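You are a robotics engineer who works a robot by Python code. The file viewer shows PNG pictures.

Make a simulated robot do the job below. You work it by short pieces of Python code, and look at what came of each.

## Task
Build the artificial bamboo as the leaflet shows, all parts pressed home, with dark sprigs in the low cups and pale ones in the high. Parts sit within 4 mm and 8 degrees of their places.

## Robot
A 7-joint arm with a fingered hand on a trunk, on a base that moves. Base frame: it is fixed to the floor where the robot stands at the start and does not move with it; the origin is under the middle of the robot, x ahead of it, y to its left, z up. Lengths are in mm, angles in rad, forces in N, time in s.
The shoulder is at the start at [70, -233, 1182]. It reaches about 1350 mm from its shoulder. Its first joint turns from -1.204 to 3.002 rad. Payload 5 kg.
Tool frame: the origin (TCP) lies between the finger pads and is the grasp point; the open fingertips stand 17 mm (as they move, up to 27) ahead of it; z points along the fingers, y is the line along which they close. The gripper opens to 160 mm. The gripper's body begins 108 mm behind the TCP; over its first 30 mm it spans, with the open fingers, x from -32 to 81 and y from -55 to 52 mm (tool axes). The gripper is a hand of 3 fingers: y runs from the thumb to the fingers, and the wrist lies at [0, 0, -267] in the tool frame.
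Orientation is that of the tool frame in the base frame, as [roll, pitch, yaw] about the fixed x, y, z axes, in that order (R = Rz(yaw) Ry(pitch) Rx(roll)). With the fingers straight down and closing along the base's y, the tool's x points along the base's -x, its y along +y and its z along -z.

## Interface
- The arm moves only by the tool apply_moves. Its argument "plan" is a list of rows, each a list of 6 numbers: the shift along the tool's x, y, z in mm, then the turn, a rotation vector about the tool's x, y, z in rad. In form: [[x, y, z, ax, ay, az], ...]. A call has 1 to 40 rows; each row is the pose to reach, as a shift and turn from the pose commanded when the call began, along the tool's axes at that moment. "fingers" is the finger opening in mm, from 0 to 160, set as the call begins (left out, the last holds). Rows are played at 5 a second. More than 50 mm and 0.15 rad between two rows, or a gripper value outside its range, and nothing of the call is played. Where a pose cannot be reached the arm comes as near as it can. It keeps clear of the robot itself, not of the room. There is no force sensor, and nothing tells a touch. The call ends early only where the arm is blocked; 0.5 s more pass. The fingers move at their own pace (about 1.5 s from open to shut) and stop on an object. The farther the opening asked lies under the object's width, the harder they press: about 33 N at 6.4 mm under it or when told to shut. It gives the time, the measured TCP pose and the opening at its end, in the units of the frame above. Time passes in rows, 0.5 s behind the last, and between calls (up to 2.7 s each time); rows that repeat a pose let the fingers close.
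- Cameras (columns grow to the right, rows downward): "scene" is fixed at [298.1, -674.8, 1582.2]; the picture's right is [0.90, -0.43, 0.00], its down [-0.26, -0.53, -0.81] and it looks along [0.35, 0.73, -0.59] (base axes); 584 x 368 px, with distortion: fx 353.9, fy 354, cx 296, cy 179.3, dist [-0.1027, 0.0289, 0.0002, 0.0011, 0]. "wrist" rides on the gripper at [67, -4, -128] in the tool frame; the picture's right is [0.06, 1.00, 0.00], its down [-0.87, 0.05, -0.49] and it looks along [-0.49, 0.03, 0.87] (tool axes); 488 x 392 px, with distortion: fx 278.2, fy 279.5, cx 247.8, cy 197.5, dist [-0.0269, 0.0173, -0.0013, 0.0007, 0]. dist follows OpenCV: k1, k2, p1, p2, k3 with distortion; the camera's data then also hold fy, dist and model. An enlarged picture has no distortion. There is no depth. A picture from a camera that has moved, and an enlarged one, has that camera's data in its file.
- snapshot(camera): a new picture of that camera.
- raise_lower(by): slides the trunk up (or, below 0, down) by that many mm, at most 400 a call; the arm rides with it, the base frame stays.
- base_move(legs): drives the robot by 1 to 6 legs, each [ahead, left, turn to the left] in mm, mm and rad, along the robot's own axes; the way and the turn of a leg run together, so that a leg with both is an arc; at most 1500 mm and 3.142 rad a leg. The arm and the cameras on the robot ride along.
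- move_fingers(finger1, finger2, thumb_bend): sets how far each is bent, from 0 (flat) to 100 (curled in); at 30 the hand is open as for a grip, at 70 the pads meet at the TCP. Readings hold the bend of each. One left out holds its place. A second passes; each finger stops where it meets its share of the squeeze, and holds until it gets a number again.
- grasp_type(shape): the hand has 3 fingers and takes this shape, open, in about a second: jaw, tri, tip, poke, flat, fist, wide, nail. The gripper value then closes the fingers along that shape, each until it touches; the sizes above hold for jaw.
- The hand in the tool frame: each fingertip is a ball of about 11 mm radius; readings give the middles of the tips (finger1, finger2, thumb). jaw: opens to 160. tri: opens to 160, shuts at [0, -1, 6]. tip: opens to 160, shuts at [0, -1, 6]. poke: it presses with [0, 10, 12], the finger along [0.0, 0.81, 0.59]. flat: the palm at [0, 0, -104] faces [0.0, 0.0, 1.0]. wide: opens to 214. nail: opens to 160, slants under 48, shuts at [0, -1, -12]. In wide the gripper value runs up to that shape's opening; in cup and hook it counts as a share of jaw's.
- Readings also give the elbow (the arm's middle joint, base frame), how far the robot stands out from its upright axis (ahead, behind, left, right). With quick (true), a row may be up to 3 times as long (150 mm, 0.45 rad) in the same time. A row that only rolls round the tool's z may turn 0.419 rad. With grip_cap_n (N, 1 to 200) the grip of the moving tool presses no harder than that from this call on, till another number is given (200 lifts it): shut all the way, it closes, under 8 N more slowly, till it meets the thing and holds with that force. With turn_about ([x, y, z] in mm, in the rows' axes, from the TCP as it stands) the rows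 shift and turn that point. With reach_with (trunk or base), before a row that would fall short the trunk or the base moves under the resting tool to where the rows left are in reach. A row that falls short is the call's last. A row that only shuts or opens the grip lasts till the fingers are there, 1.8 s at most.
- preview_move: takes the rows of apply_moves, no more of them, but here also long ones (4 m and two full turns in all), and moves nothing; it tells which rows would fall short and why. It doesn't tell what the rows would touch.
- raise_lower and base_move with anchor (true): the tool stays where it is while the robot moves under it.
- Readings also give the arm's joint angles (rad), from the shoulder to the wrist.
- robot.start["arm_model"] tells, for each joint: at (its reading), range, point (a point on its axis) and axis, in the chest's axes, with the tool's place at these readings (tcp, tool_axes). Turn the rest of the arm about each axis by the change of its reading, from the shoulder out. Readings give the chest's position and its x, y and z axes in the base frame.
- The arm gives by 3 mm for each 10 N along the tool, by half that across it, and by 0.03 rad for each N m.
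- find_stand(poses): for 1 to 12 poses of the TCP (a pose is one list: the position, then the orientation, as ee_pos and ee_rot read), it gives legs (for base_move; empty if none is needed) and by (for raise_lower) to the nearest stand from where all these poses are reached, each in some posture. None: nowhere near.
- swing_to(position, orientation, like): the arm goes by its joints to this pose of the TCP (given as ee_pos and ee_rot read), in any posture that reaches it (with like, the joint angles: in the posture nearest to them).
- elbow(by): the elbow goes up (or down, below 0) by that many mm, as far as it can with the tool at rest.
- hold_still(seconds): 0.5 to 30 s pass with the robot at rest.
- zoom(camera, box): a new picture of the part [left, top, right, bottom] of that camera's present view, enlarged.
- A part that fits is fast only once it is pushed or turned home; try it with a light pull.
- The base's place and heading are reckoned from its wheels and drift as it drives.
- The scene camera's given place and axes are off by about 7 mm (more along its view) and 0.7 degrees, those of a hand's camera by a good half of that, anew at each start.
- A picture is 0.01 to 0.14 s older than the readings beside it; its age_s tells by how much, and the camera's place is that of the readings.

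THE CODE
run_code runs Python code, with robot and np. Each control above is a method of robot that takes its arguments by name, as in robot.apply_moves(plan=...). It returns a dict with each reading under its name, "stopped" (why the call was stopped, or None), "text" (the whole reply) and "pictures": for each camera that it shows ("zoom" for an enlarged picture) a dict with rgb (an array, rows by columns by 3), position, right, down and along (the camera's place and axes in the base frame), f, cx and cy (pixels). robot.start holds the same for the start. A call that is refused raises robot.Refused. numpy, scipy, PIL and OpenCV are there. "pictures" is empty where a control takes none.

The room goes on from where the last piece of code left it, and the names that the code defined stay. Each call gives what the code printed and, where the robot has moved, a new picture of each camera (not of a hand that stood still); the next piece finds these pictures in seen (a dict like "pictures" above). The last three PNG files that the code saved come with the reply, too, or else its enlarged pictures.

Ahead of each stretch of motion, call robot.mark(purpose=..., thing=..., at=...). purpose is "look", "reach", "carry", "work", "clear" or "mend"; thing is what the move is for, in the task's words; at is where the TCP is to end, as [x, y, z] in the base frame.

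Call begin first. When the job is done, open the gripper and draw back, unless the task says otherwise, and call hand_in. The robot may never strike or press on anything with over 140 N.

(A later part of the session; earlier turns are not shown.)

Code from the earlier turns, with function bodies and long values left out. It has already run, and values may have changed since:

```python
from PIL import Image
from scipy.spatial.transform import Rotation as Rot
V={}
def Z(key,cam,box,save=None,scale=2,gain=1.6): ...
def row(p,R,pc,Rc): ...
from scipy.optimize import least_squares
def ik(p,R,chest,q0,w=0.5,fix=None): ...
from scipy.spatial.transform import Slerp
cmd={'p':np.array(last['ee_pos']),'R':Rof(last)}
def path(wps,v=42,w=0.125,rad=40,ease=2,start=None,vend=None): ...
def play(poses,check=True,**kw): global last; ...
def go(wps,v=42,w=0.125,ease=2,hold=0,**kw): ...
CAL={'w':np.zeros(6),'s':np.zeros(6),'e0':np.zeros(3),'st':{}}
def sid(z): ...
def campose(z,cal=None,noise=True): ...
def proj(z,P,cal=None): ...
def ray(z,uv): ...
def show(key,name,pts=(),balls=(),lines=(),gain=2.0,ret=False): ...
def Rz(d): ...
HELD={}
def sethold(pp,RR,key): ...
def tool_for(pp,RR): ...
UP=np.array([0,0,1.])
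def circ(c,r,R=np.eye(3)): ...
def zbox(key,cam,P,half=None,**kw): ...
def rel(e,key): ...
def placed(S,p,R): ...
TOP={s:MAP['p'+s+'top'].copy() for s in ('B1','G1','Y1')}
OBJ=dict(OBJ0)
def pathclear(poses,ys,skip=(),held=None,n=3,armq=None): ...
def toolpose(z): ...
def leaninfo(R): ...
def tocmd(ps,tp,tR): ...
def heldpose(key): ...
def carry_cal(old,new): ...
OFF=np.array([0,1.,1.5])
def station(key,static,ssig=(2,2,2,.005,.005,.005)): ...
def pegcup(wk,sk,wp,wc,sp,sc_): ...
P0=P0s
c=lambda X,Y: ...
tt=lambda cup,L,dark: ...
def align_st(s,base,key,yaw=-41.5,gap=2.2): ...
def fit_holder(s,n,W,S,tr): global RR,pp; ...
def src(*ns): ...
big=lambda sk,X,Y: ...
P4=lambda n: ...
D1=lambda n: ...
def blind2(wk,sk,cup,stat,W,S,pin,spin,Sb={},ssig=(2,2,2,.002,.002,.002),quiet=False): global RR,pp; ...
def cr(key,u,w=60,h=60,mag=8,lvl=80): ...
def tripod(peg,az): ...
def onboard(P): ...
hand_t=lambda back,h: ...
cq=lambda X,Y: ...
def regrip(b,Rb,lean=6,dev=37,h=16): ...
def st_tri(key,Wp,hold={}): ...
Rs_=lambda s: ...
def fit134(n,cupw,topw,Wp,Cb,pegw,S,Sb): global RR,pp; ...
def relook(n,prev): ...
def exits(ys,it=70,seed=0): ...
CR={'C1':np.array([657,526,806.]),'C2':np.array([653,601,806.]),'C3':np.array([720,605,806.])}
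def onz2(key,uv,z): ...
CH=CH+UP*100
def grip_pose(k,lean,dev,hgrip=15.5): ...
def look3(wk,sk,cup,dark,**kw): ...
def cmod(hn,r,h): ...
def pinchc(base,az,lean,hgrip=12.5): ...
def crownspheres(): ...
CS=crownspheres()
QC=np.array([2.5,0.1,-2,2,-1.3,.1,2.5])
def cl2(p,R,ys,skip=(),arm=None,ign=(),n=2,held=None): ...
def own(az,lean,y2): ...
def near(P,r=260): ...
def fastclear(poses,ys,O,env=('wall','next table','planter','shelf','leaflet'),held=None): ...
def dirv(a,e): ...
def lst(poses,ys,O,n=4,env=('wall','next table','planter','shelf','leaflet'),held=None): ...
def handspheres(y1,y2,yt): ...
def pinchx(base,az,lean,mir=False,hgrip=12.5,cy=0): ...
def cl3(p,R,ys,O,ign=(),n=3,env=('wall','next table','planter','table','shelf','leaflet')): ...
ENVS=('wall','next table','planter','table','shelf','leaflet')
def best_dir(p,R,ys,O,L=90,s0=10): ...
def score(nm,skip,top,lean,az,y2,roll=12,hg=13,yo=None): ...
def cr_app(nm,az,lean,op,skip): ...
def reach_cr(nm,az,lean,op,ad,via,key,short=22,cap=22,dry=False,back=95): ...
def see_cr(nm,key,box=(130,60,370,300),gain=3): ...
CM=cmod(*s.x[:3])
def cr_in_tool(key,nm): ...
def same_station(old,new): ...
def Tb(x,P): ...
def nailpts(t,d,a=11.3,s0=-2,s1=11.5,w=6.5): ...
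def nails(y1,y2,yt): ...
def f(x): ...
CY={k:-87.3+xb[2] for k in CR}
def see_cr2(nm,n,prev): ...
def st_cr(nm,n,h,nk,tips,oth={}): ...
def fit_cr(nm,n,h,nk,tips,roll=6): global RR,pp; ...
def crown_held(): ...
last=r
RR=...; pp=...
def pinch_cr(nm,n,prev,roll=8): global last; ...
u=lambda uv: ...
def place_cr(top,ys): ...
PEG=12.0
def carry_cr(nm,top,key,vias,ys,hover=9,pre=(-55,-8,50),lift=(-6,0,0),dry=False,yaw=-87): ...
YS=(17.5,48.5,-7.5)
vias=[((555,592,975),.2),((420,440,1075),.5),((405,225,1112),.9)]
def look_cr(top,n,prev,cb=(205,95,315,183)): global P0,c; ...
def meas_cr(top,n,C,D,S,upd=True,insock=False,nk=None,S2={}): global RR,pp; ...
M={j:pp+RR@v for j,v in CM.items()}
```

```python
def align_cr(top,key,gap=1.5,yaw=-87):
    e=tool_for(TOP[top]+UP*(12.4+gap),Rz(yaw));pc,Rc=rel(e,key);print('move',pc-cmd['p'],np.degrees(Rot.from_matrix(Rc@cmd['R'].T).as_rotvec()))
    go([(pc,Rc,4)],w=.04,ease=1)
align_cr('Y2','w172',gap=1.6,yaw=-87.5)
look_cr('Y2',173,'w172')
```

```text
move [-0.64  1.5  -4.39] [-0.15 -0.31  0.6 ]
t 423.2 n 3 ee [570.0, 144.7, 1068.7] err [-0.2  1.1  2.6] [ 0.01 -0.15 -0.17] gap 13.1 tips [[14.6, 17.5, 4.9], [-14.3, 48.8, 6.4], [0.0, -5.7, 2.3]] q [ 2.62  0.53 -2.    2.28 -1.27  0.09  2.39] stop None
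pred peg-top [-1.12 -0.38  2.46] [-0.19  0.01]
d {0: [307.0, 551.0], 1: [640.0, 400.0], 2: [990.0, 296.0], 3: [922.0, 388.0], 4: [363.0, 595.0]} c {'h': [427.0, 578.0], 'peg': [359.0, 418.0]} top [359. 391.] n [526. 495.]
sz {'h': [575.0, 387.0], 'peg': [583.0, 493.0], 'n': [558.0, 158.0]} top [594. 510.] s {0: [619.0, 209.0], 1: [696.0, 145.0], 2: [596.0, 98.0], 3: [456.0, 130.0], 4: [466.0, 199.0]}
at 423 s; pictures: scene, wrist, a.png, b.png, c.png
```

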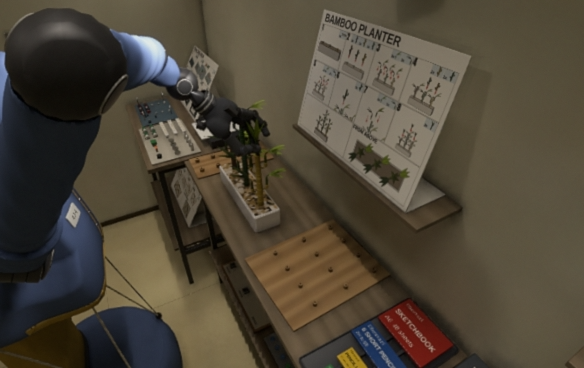

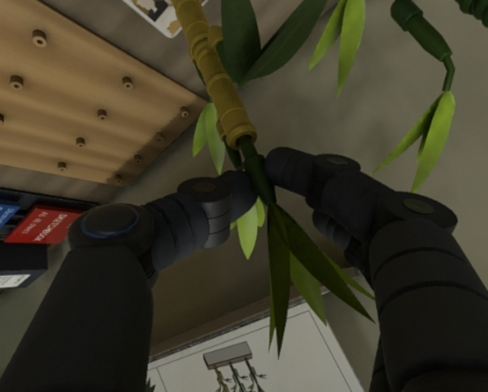

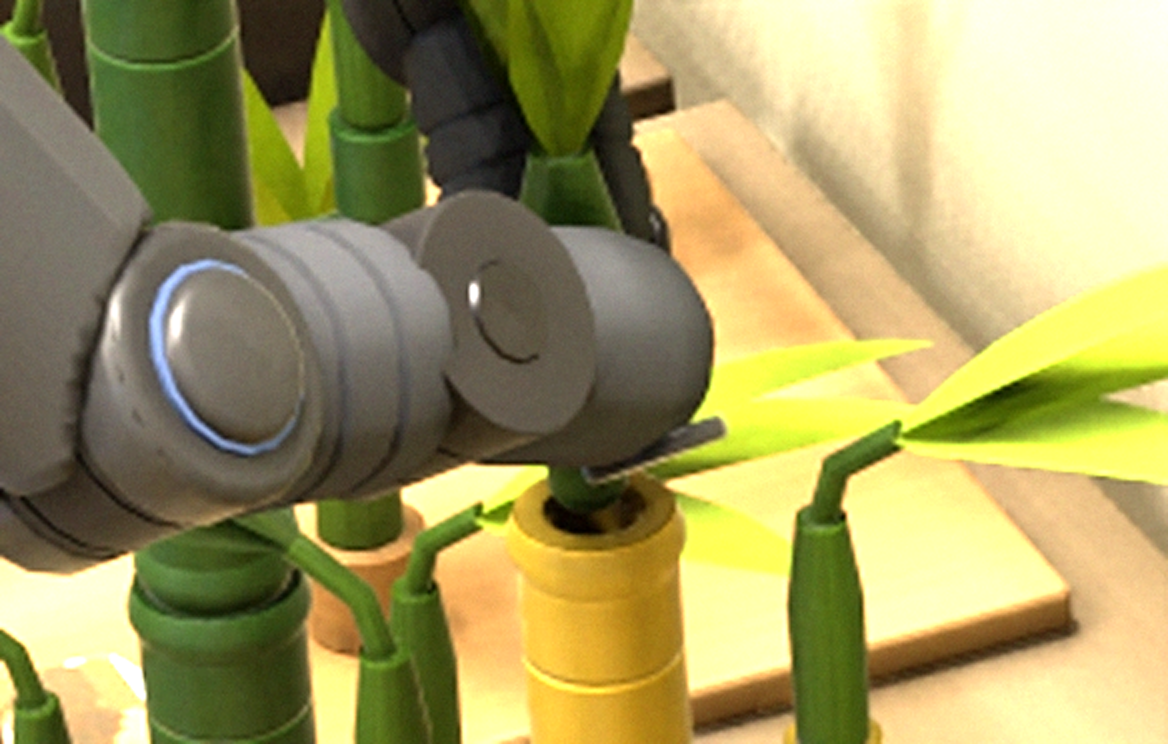

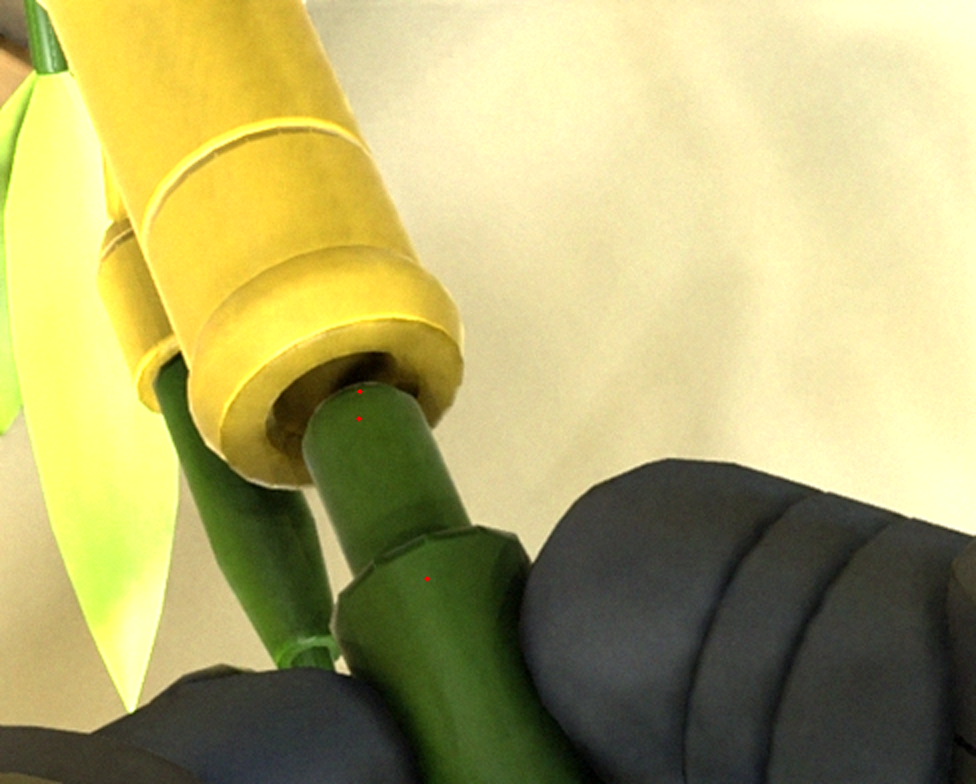

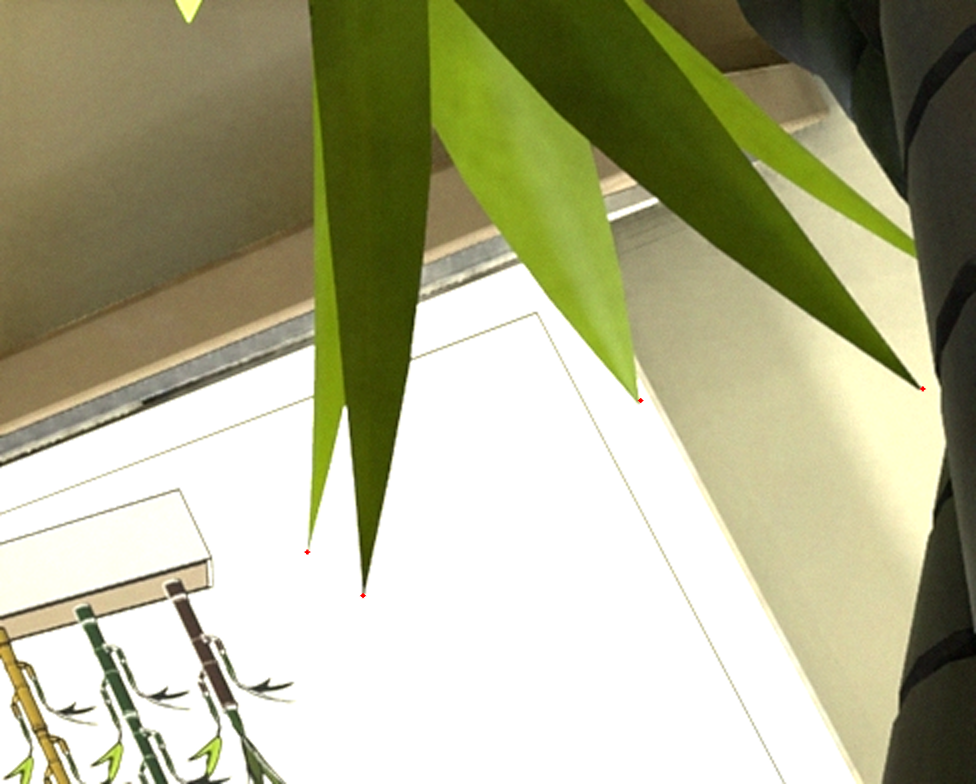

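```python
meas_cr('Y2',173,{'top':(342,406),'peg':(356,415),'h':(431,583)},{0:(309,548),4:(364,595),1:(639,404),3:(921,389)},{'top':(595,510),'peg':(585,494),'n':(559,156)},upd=False)
pegcup('w173c','s173z',(356,415),(342,406),(585,494),(595,510))
off=pp+RR@CM['peg']-TOP['Y2']
if np.linalg.norm(off[:2])<1.5:
    p0=cmd['p'].copy();R0=cmd['R'];d=-off*[1,1,0]*.85
    robot.mark(purpose='work',thing='crown',at=list(p0+OFF+d-UP*(12.4+off[2])))
    play([(p0+d-UP*z,R0) for z in (.3,2.5,5.5,8.5)])
    look_cr('Y2',174,'w173')
```

```text
cam [0.66 1.17 0.37] [ 0.01 -0.01  0.02] [0.1, -0.0]
slide 1.0 res [-1.6 -1.7  1.1  1.4 -0.7  1.2 -0.4  0.1  0.3 -1.8  0.5 -0.1 -0.  -1.4  0.5  0.2]
tilt [-0.11 -0.02] yaw -87.5 peg-top [-0.52  0.85  1.86] base-top [-0.54  0.85 14.26] held [15.01  1.76 10.4 ]
peg [ 570.52  154.71 1038.9 ] [0.01 0.01] cup [ 571.16  153.88 1037.29] [0.03 0.03] d [-0.64  0.83  1.6 ]
t 424.4 n 4 ee [569.4, 143.0, 1058.2] err [-1.3  0.1  0.6] [ 0.01 -0.15 -0.17] gap 13.1 tips [[14.6, 17.5, 4.9], [-14.3, 48.8, 6.4], [0.0, -5.7, 2.3]] q [ 2.61  0.53 -2.    2.29 -1.27  0.08  2.4 ] stop None
pred peg-top [ 0.09  0.28 -5.67] [-0.02 -0.08]
d {0: [307.0, 551.0], 1: [640.0, 399.0], 2: [989.0, 296.0], 3: [922.0, 389.0], 4: [363.0, 595.0]} c {'h': [427.0, 579.0], 'peg': [359.0, 419.0]} top [385. 492.] n [526. 495.]
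sz {'h': [590.0, 451.0], 'peg': [597.0, 557.0], 'n': [573.0, 225.0]} top [594. 510.] s {0: [626.0, 240.0], 1: [703.0, 175.0], 2: [603.0, 128.0], 3: [465.0, 160.0], 4: [475.0, 229.0]}
at 424 s; pictures: scene, wrist, a.png, b.png, c.png
```

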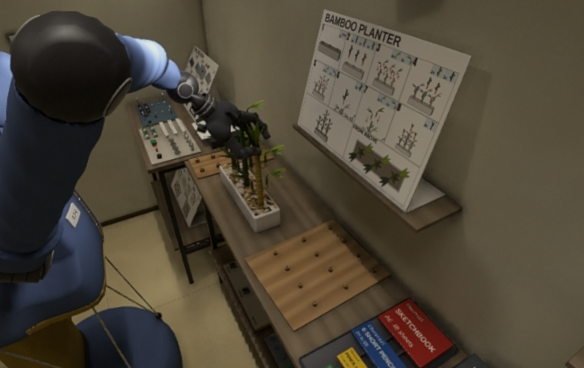

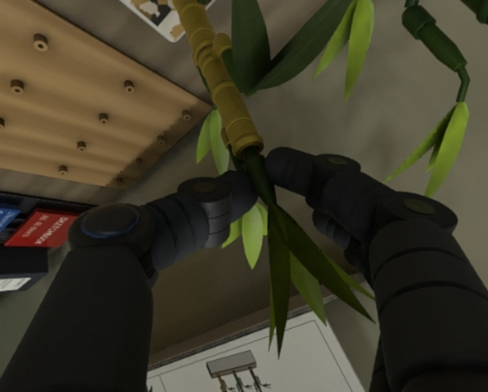

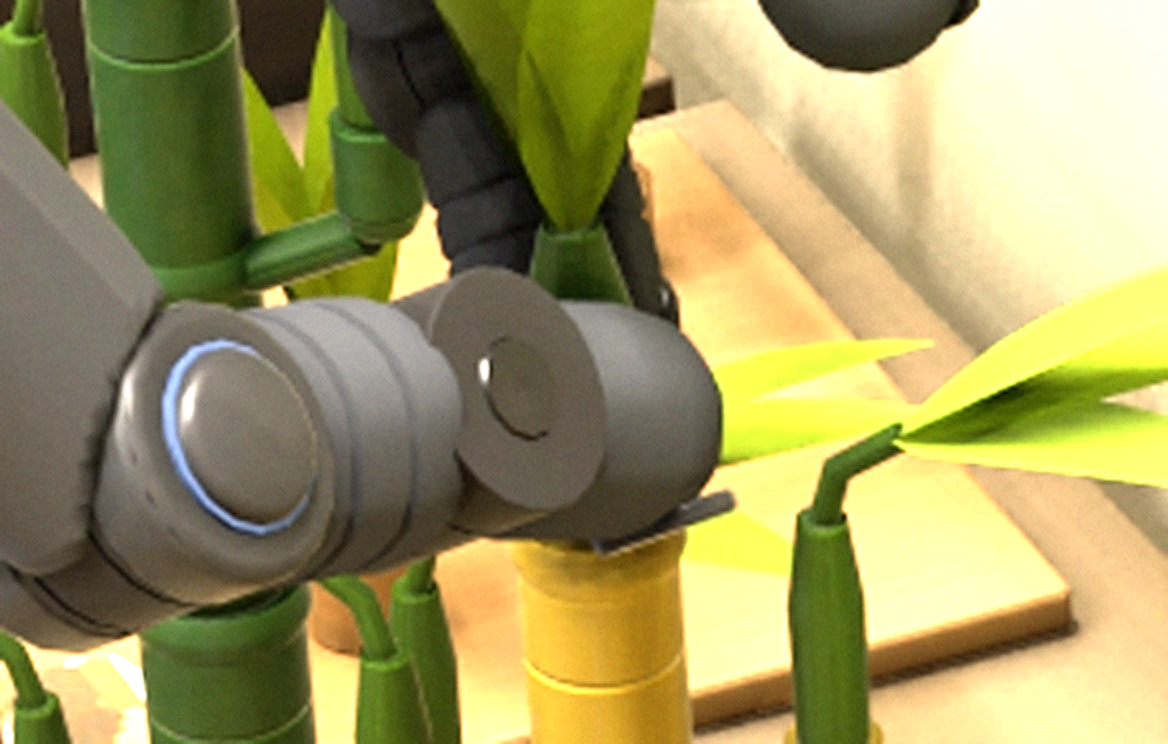

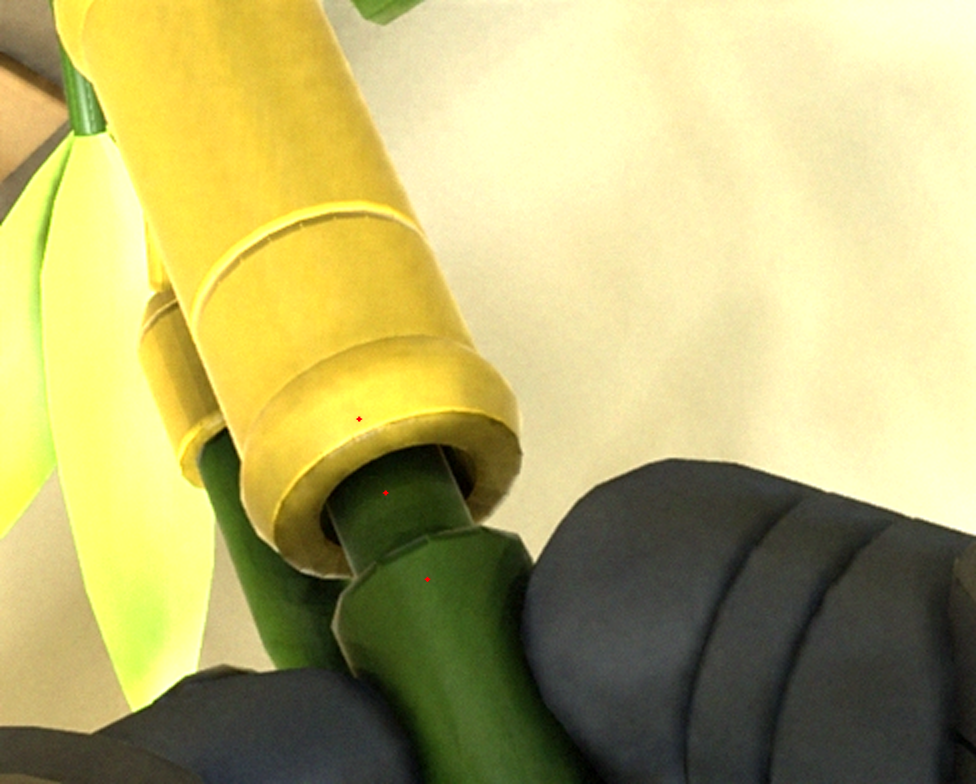

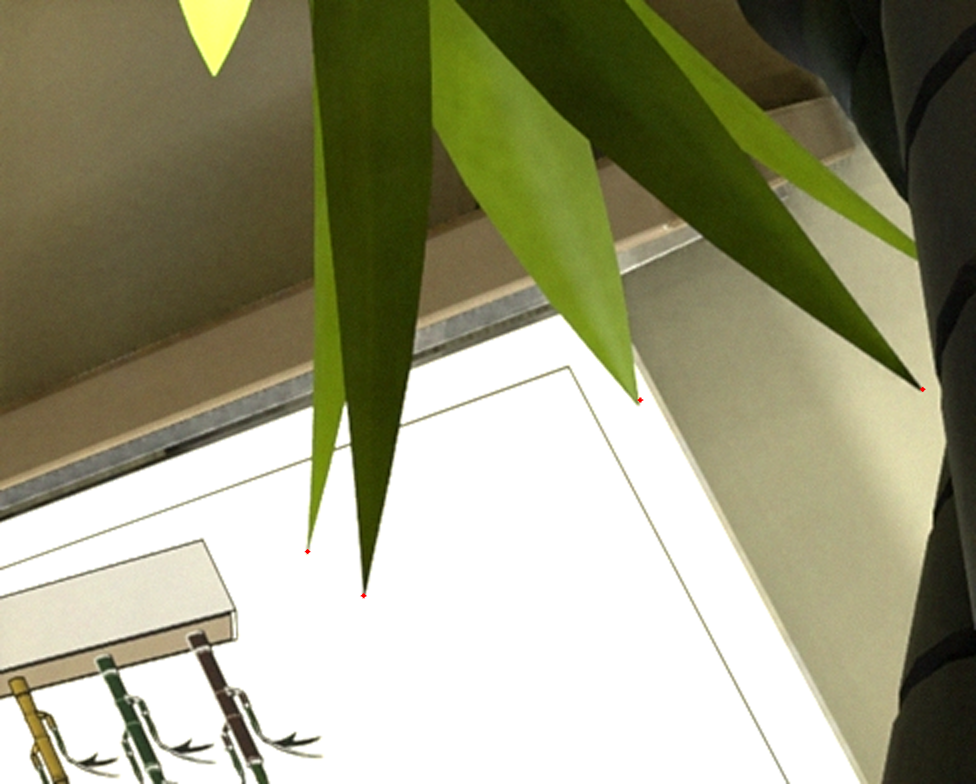

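```python
meas_cr('Y2',174,{'top':(397,496),'h':(431,583)},{0:(309,548),4:(364,595),1:(639,404),3:(921,389)},{'n':(569,232)},upd=False,insock=True)
h=(pp-TOP['Y2'])[2];p0=cmd['p'].copy();R0=cmd['R'];D=h+3.5;print(D)
play([(p0-UP*z,R0) for z in (2.8,5.4,D-2,D-.8,D)])
look_cr('Y2',175,'w174')
```

```text
cam [ 0.21  0.73 -0.05] [ 0.01 -0.    0.01] [0.0, -0.0]
slide 0.64 res [-0.3 -0.6 -0.8  1.4 -0.4 -0.4  0.4 -1.2  0.2 -0.1  0.9 -1.5 -0.6 -0.2]
tilt [-0.19 -0.11] yaw -87.6 peg-top [-0.24 -0.09 -5.83] base-top [-0.28 -0.11  6.57] held [14.77  1.98 10.6 ]
10.073367895662614
t 425.7 n 5 ee [569.0, 144.9, 1050.6] err [-1.7  2.   3.1] [ 0.19 -0.19 -0.08] gap 13.0 tips [[15.0, 18.2, 5.2], [-14.3, 48.8, 6.4], [0.5, -6.3, 1.4]] q [ 2.6   0.53 -2.    2.29 -1.27  0.06  2.41] stop None
pred peg-top [  0.59   1.14 -13.6 ] [-0.44 -0.27]
d {0: [307.0, 551.0], 1: [640.0, 401.0], 2: [989.0, 297.0], 3: [922.0, 389.0], 4: [363.0, 594.0]} c {'h': [430.0, 581.0], 'peg': [362.0, 422.0]} top [419. 605.] n [527. 496.]
sz {'h': [596.0, 514.0], 'peg': [604.0, 618.0], 'n': [578.0, 291.0]} top [594. 510.] s {0: [626.0, 271.0], 1: [703.0, 205.0], 2: [603.0, 157.0], 3: [466.0, 190.0], 4: [476.0, 261.0]}
at 426 s; pictures: scene, wrist, a.png, b.png, c.png
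```

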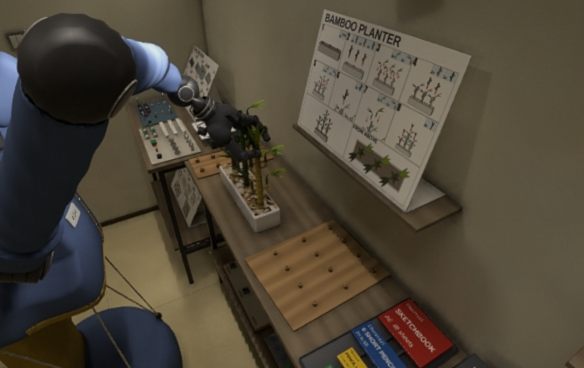

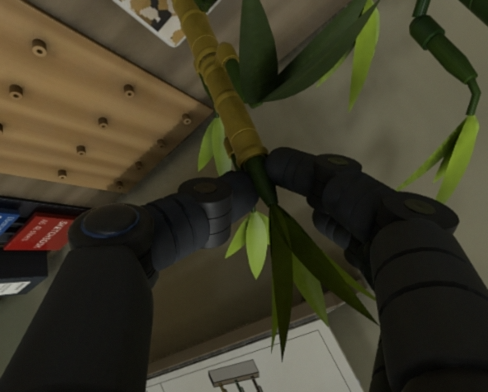

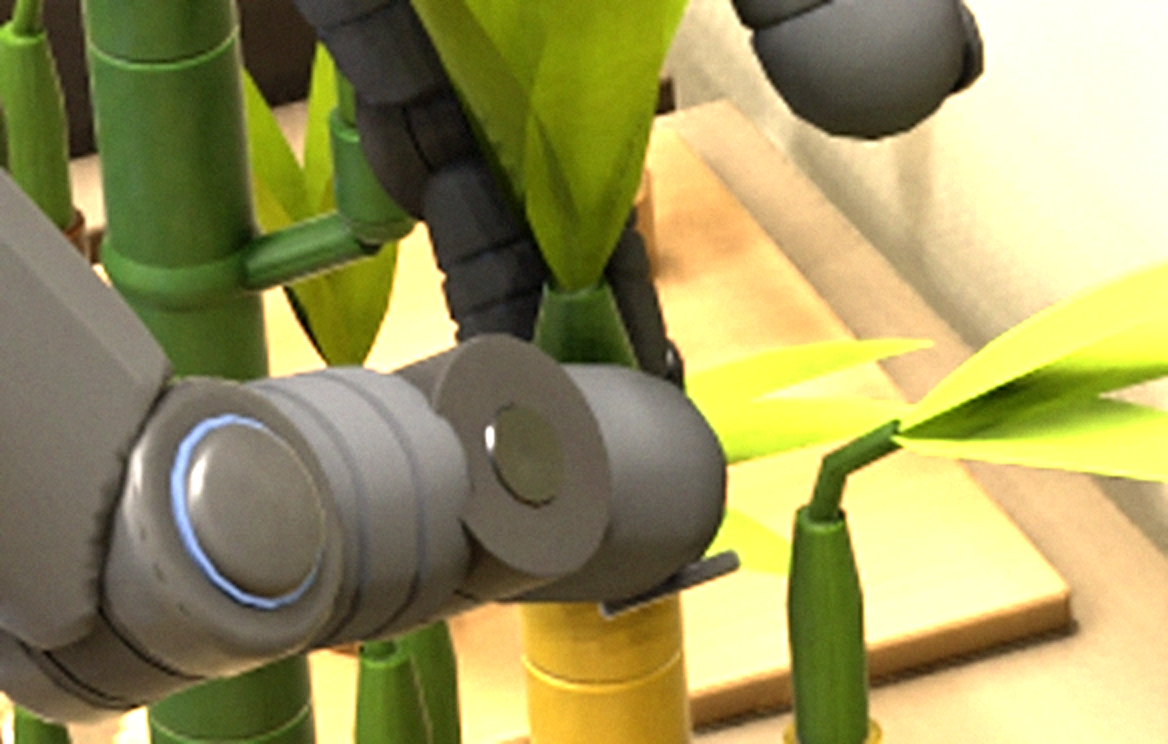

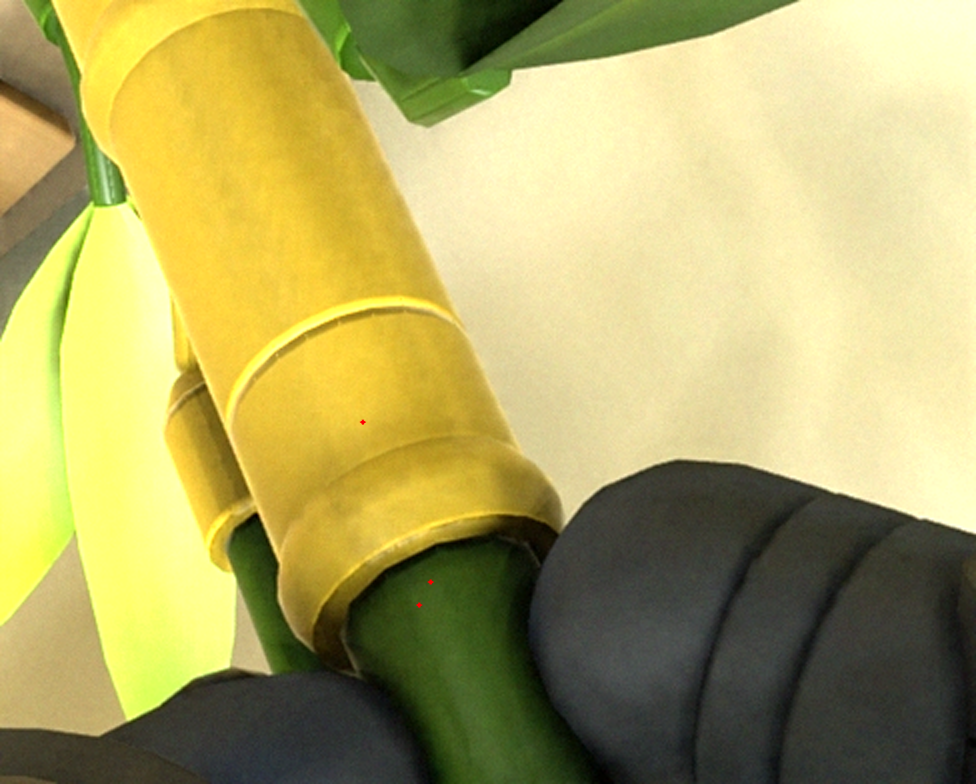

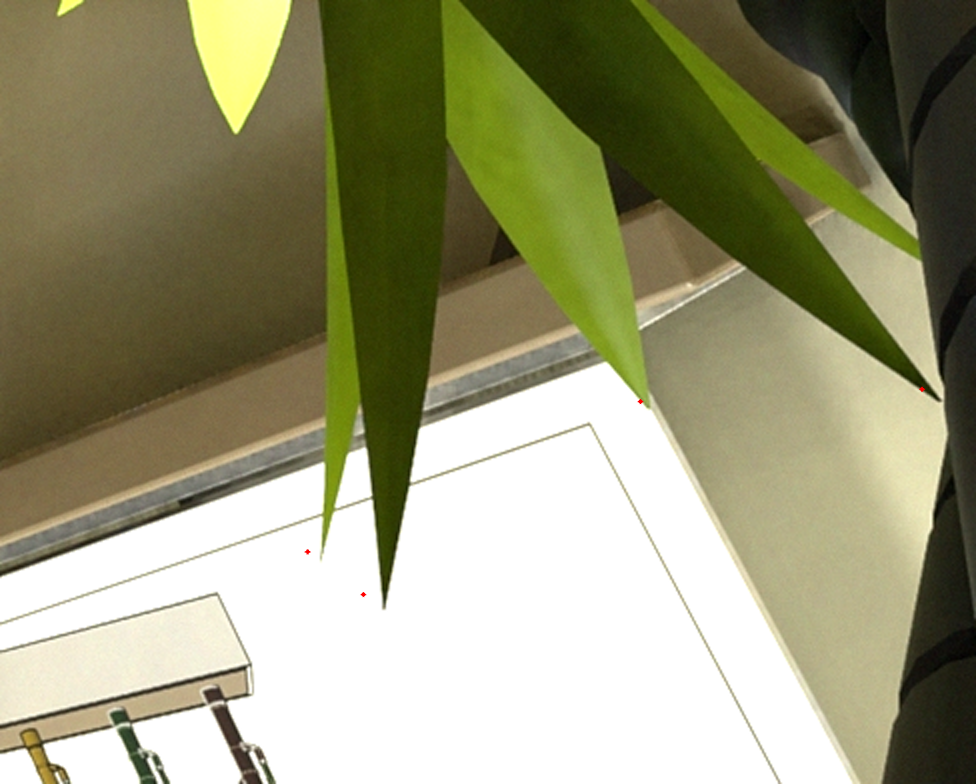

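```python
p0=cmd['p'].copy();R0=cmd['R']
play([(p0+UP*z,R0) for z in (2.6,4.8)])
look_cr('Y2',176,'w175')
```

```text
t 426.3 n 2 ee [570.4, 143.8, 1053.0] err [-0.3  0.9  0.7] [ 0.14 -0.04  0.  ] gap 13.1 tips [[15.0, 18.2, 5.2], [-14.3, 48.8, 6.4], [0.5, -6.3, 1.4]] q [ 2.6   0.53 -2.    2.29 -1.27  0.06  2.41] stop None
pred peg-top [ -0.36   0.12 -13.75] [-0.15 -0.17]
d {0: [307.0, 551.0], 1: [640.0, 401.0], 2: [989.0, 297.0], 3: [922.0, 389.0], 4: [363.0, 594.0]} c {'h': [430.0, 581.0], 'peg': [362.0, 422.0]} top [440. 602.] n [527. 496.]
sz {'h': [591.0, 522.0], 'peg': [599.0, 626.0], 'n': [574.0, 298.0]} top [594. 510.] s {0: [626.0, 273.0], 1: [703.0, 208.0], 2: [603.0, 160.0], 3: [465.0, 192.0], 4: [475.0, 263.0]}
at 426 s; pictures: scene, wrist, a.png, b.png, c.png
```

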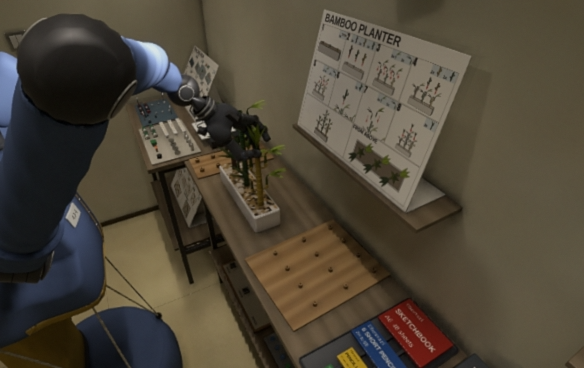

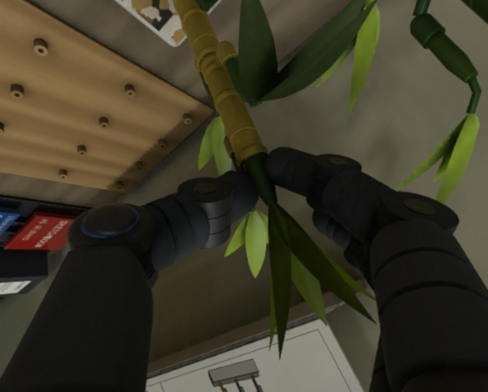

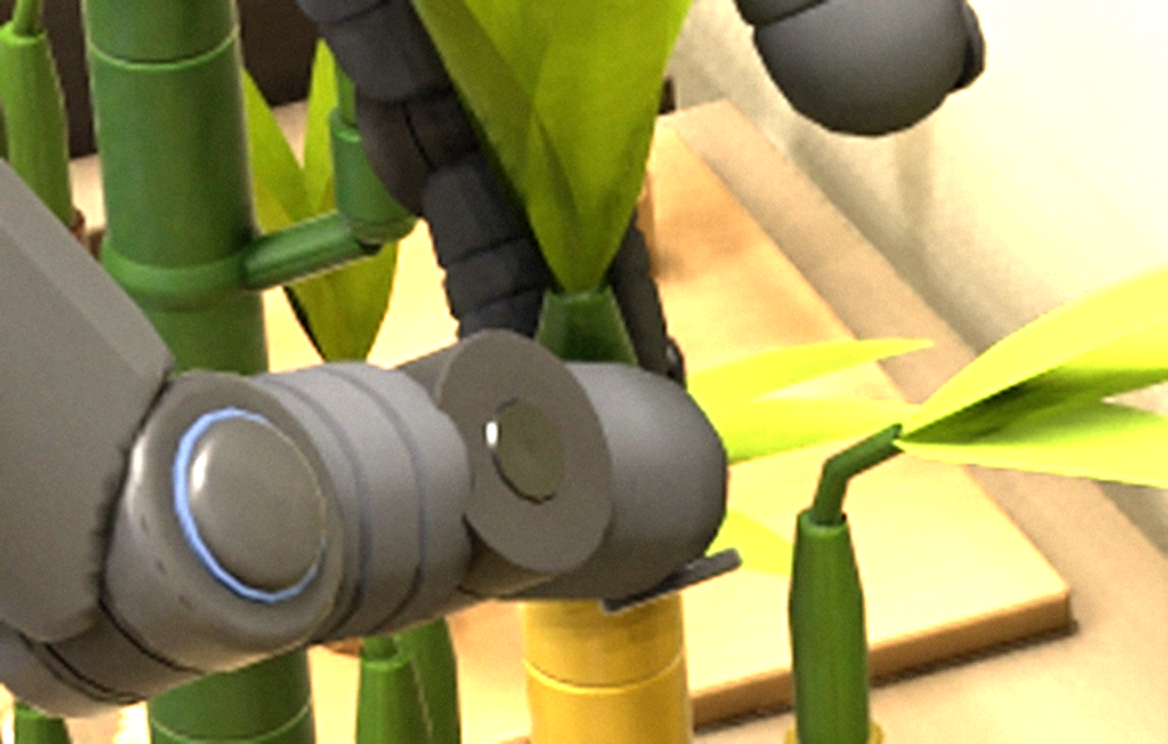

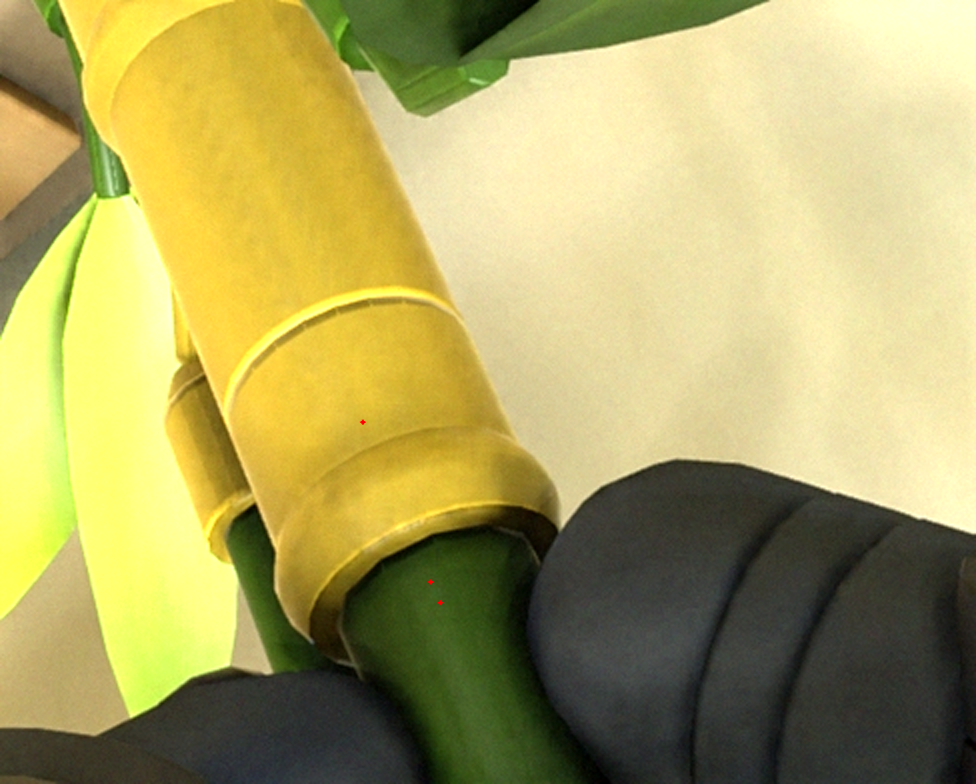

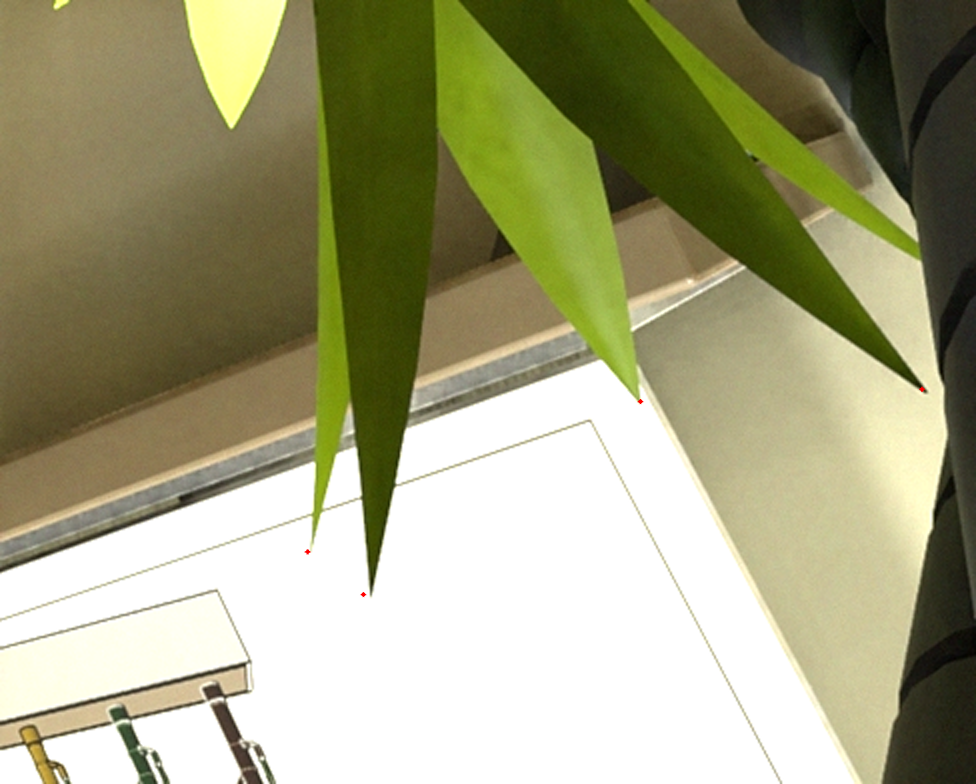

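```python
meas_cr('Y2',176,{'top':(434,582),'h':(437,585)},{0:(312,549),4:(371,597),1:(639,402),3:(928,393)},{'n':(577,292)},upd=False,insock=True)
def seat_cr(nm,top):
    OBJ[nm]=placed(CS,pp,RR);OBJ.pop('C_',None)
OBJ['C2']=placed(CS,pp,RR)
tp,tR=toolpose('w176');O=near(TOP['Y2'],200)
for ys in ((27,48.5,-28),(27,56,-28),(27,62,-28),(33,56,-22),(27,56,-40)):
    print(ys,lst([(tp,tR)],ys,O,n=4,env=ENVS));print('    ',best_dir(tp,tR,ys,O,L=100,s0=6))
```

```text
cam [0.72 0.4  0.97] [-0.   -0.02  0.01] [0.1, 0.0]
slide 0.54 res [-1.2 -1.4 -0.9  1.  -0.3 -0.1  0.5 -0.7 -0.  -0.4  1.2 -2.9  0.   0.1]
tilt [ 0.17 -0.29] yaw -87.9 peg-top [ -0.01   0.06 -12.45] base-top [ 0.03 -0.01 -0.05] held [14.85  2.19 10.43]
(27, 48.5, -28) [(-2.6, 'f2', 'C2'), (5.7, 'f1', 'C2'), (9.2, 'f1', 'Y2'), (12.0, 'f2', 'p3')]
     [([(2.3, 'f2', 'C2'), (8.2, 'f1', 'C2')], 135, 15), ([(1.3, 'f2', 'C2'), (8.2, 'f1', 'C2')], 135, 30)]
(27, 56, -28) [(-0.9, 'f2', 'C2'), (5.7, 'f1', 'C2'), (8.9, 'f2', 'p3'), (9.2, 'f1', 'Y2')]
     [([(4.0, 'f2', 'C2'), (6.1, 'f2', 'G3')], 135, 15), ([(3.6, 'f2', 'C2'), (8.2, 'f1', 'C2')], 135, 30)]
(27, 62, -28) [(0.5, 'f2', 'C2'), (5.7, 'f1', 'C2'), (6.6, 'f2', 'p3'), (9.2, 'f1', 'Y2')]
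     [([(4.8, 'f2', 'p3'), (5.5, 'f2', 'C2')], 135, 30), ([(4.6, 'f2', 'C2'), (6.4, 'f2', 'p3')], 150, 30)]
(33, 56, -22) [(-0.9, 'f2', 'C2'), (8.9, 'f2', 'p3'), (9.7, 'f1', 'C2'), (10.4, 'th', 'Y2')]
     [([(4.0, 'f2', 'C2'), (6.1, 'f2', 'G3')], 135, 15), ([(3.6, 'f2', 'C2'), (8.3, 'f2', 'p3')], 135, 30)]
(27, 56, -40) [(-0.9, 'f2', 'C2'), (5.7, 'f1', 'C2'), (8.9, 'f2', 'p3'), (9.2, 'f1', 'Y2')]
     [([(4.0, 'f2', 'C2'), (6.1, 'f2', 'G3')], 135, 15), ([(3.6, 'f2', 'C2'), (8.2, 'f1', 'C2')], 135, 30)]
at 426 s; pictures: none, as the robot has not moved
```

```python
def opt_exit(tp,tR,ys,O,x0=(-12,12,5,-45,15,20,-100,5,50),it=150,seed=0):
    rng=np.random.default_rng(seed)
    def f(x):
        P=[np.zeros(3),x[:3],x[3:6],x[6:9]];ps=[(tp+P[0]*(1-a)+P[1]*a,tR) for a in (.35,.7,1)]+[(tp+P[i]*(1-a)+P[i+1]*a,tR) for i in (1,2) for a in (.2,.4,.6,.8,1)]
        c_=lst(ps,ys,O,n=5,env=ENVS);c2=lst(ps[2:],ys,O,n=5,env=ENVS)
        return -sum(np.exp(-d/4) for d,h,e in c_)-3*sum(np.exp(-d/5) for d,h,e in c2)-2e-4*np.sum((x-x0)**2)/10,c_,c2
    x=np.array(x0,float);x0=x.copy();b=f(x)
    for i in range(it):
        xn=x+rng.normal(size=9)*[3,3,3,6,6,6,5,8,8]*(rng.random(9)<.4);v=f(xn)
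        if v[0]>b[0]: x,b=xn,v
    print(x.round(0),b[1][:3],b[2][:4]);return x
xe=opt_exit(tp,tR,(27,54,-28),O)
```

```text
[-28.  19.  19. -51.  30.  36. -93.  16.  37.] [(5.8, 'f2', 'C2'), (10.7, 'f1', 'C2'), (11.3, 'f2', 'p3')] [(15.0, 'f2', 'C2'), (16.5, 'f1', 'd1'), (20.1, 'f2', 'p3'), (21.9, 'f2', 'p2')]
at 426 s; pictures: none, as the robot has not moved
```

```python
YO=(26,59,-26);xe=opt_exit(tp,tR,YO,O,x0=tuple(xe))
CPC=np.array([8.5,2.4,3.8]);HG=12.5
Oc={o:T for o,T in near(CR['C1'],200).items() if o!='C2'}
for lean in (38,42):
  for az in (160,165,170):
    p,R=pinchc(CR['C1'],az,lean,HG);q,e,pts=ik(p,R,CH,QC,w=1)
    print(lean,az,q.round(2),lst([(p,R)],YO,Oc,n=4,env=ENVS))
    for roll in (6,13):
        paz=az-roll-(CY['C1']+87)
        print('     ',paz,own(paz,lean,59),lst([pinchc(TOP['B1']+UP*h,paz,lean,11) for h in (0,10,22)],(15,59,-10),{o:T for o,T in near(TOP['B1'],170).items() if o!='B1'},n=2,env=ENVS),ik(*pinchc(TOP['B1'],paz,lean,11),CH,QC,w=1)[0].round(2))
```

```text
[ -65.   38.   49.  -78.   32.   51. -108.   11.   35.] [(13.5, 'f2', 'C2'), (16.4, 'f2', 'p3'), (18.7, 'f1', 'C2')] [(25.0, 'f2', 'C2'), (26.8, 'f1', 'd1'), (30.8, 'f2', 'G3'), (30.8, 'f2', 'p2')]
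38 160 [ 2.2  -0.29 -2.07  1.65 -1.27  0.04  2.75] [(3.9, 'f2', 'C1'), (8.6, 'f1', 'C1'), (12.7, 'th', 'C1'), (12.9, 'f2', 'C3')]
      155.46665932001795 (3, 'f2') [(11.6, 'th', 'p6'), (12.1, 'th', 'd3')] [ 2.49 -0.03 -1.92  1.98 -1.37  0.24  2.84]
      148.46665932001795 (2, 'f2') [(13.3, 'th', 'p6'), (17.4, 'f1', 'p6')] [ 2.48 -0.07 -1.93  1.93 -1.42  0.3   2.91]
38 165 [ 2.2  -0.26 -2.07  1.69 -1.23 -0.01  2.69] [(4.6, 'f2', 'C1'), (8.6, 'f1', 'C1'), (12.7, 'th', 'C1'), (13.0, 'f2', 'C3')]
      160.46665932001795 (4, 'f2') [(7.9, 'th', 'd3'), (10.4, 'th', 'p6')] [ 2.49  0.   -1.92  2.02 -1.33  0.19  2.78]
      153.46665932001795 (3, 'f2') [(12.1, 'th', 'p6'), (14.0, 'th', 'd3')] [ 2.48 -0.04 -1.92  1.97 -1.38  0.25  2.86]
38 170 [ 2.21 -0.22 -2.07  1.73 -1.19 -0.05  2.63] [(5.8, 'f2', 'C1'), (8.6, 'f1', 'C1'), (12.7, 'th', 'C1'), (12.8, 'f2', 'C3')]
      165.46665932001795 (5, 'f2') [(4.4, 'th', 'd3'), (9.2, 'th', 'p6')] [ 2.49  0.03 -1.91  2.05 -1.3   0.15  2.72]
      158.46665932001795 (3, 'f2') [(9.5, 'th', 'd3'), (10.9, 'th', 'p6')] [ 2.49 -0.01 -1.92  2.01 -1.35  0.21  2.81]
42 160 [ 2.21 -0.32 -2.09  1.66 -1.29 -0.01  2.79] [(4.5, 'f2', 'C1'), (8.6, 'f1', 'C1'), (12.6, 'th', 'C1'), (13.2, 'th', 'h_C1')]
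      155.46665932001795 (4, 'f2') [(11.7, 'th', 'p6'), (15.4, 'th', 'd3')] [ 2.5  -0.06 -1.93  2.01 -1.39  0.19  2.88]
      148.46665932001795 (3, 'f2') [(13.3, 'th', 'p6'), (17.4, 'f1', 'p6')] [ 2.5  -0.1  -1.94  1.95 -1.44  0.26  2.94]
42 165 [ 2.22 -0.29 -2.08  1.71 -1.25 -0.06  2.74] [(5.8, 'f2', 'C1'), (8.6, 'f1', 'C1'), (12.6, 'th', 'C1'), (13.2, 'th', 'h_C1')]
      160.46665932001795 (4, 'f2') [(10.4, 'th', 'p6'), (11.5, 'th', 'd3')] [ 2.5  -0.03 -1.93  2.04 -1.35  0.15  2.83]
      153.46665932001795 (3, 'f2') [(12.1, 'th', 'p6'), (17.0, 'th', 'd3')] [ 2.5  -0.07 -1.93  1.99 -1.4   0.21  2.9 ]
42 170 [ 2.22 -0.25 -2.08  1.75 -1.21 -0.11  2.68] [(7.1, 'f2', 'C1'), (8.6, 'f1', 'C1'), (12.6, 'th', 'C1'), (13.2, 'th', 'h_C1')]
      165.46665932001795 (6, 'f2') [(8.1, 'th', 'd3'), (8.9, 'th', 'd5')] [ 2.5   0.01 -1.92  2.08 -1.31  0.1   2.77]
      158.46665932001795 (4, 'f2') [(10.9, 'th', 'p6'), (13.0, 'th', 'd3')] [ 2.5  -0.04 -1.93  2.03 -1.36  0.17  2.85]
at 426 s; pictures: none, as the robot has not moved
```

```python
def release_cr(key,offs,bends,ys,O,unload=-1.6):
    global last
    tp,tR=toolpose(key);W=[(tp+np.array(o,float),tR,v) for o,v in zip(offs,(14,30,40))]
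    print(lst(path(W,start=(tp,tR),v=5,ease=3)[1:],ys,O,n=5,env=ENVS))
    ps=tocmd(path(W,start=(tp,tR)),tp,tR)
    pv=robot.preview_move(plan=[row(a,b,cmd['p'],cmd['R']) for a,b in ps])['text']
    if not pv.startswith('every row'): print(pv);return False
    robot.mark(purpose='clear',thing='crown',at=list(W[-1][0]))
    play([(cmd['p']+UP*unload,cmd['R'])],grip_cap_n=4)
    r=robot.move_fingers(finger1=bends[0],finger2=bends[1],thumb_bend=bends[2]);last=r;print(r['bend'],r['fingertips'])
    if abs(r['bend'][0]-bends[0])>2 or abs(r['bend'][2]-bends[2])>2: print('FINGERS NOT OPEN');return False
    play(tocmd(path(W,start=(tp,tR)),tp,tR));return True
offs=[(-22,15,15),(-56,30,38),(-115,28,48)]
if release_cr('w176',offs,(62,45,63),YO,O):
    zbox('s177','scene',TOP['Y2']+UP*35);show('s177','a.png',gain=3,pts=[TOP['Y2']+Rz(-87)@v for v in CM.values()])
    Z('w177','wrist',[80,20,380,260]);show('w177','b.png',gain=2.8,pts=[TOP['Y2']+Rz(-87)@v for v in CM.values()])
```

```text
[(4.4, 'f2', 'C2'), (7.1, 'f1', 'C2'), (7.6, 'f2', 'p3'), (12.0, 'f1', 'Y2'), (13.4, 'th', 'Y2')]
t 426.9 n 1 ee [569.8, 146.0, 1053.0] err [-0.9  3.1  2.3] [ 0.1  -0.26  0.04] gap 15.4 tips [[14.5, 14.8, 4.2], [-14.3, 48.8, 6.4], [-0.2, -12.4, 4.8]] q [ 2.6   0.53 -2.    2.29 -1.27  0.06  2.41] stop None
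[64.0, 45.0, 66.0] [[14.8, 24.1, 5.5], [-14.9, 60.8, 6.6], [0.7, -19.6, 3.8]]
FINGERS NOT OPEN
at 428 s; pictures: scene, wrist
```

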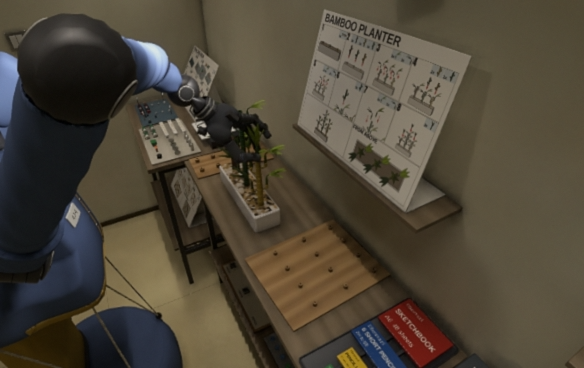

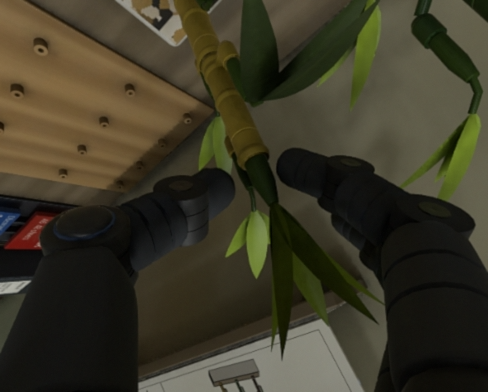

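```python
W=[(tp+np.array(o,float),tR,v) for o,v in zip(offs,(14,30,40))]
play(tocmd(path(W,start=(tp,tR)),tp,tR))
zbox('s177','scene',TOP['Y2']+UP*35);show('s177','a.png',gain=3,pts=[TOP['Y2']+Rz(-87)@v for v in CM.values()])
Z('w177','wrist',[80,20,380,260]);show('w177','b.png',gain=2.8,pts=[TOP['Y2']+Rz(-87)@v for v in CM.values()])
```

```text
t 430.1 n 8 ee [455.2, 170.9, 1100.2] err [-0.5  0.   1.5] [ 0.08 -0.41  0.04] gap 39.8 tips [[15.9, 26.4, 5.5], [-14.9, 60.8, 6.6], [-0.1, -25.5, 5.2]] q [ 2.76  0.5  -1.86  2.43 -1.3   0.28  2.59] stop None
at 430 s; pictures: scene, wrist, a.png, b.png
```

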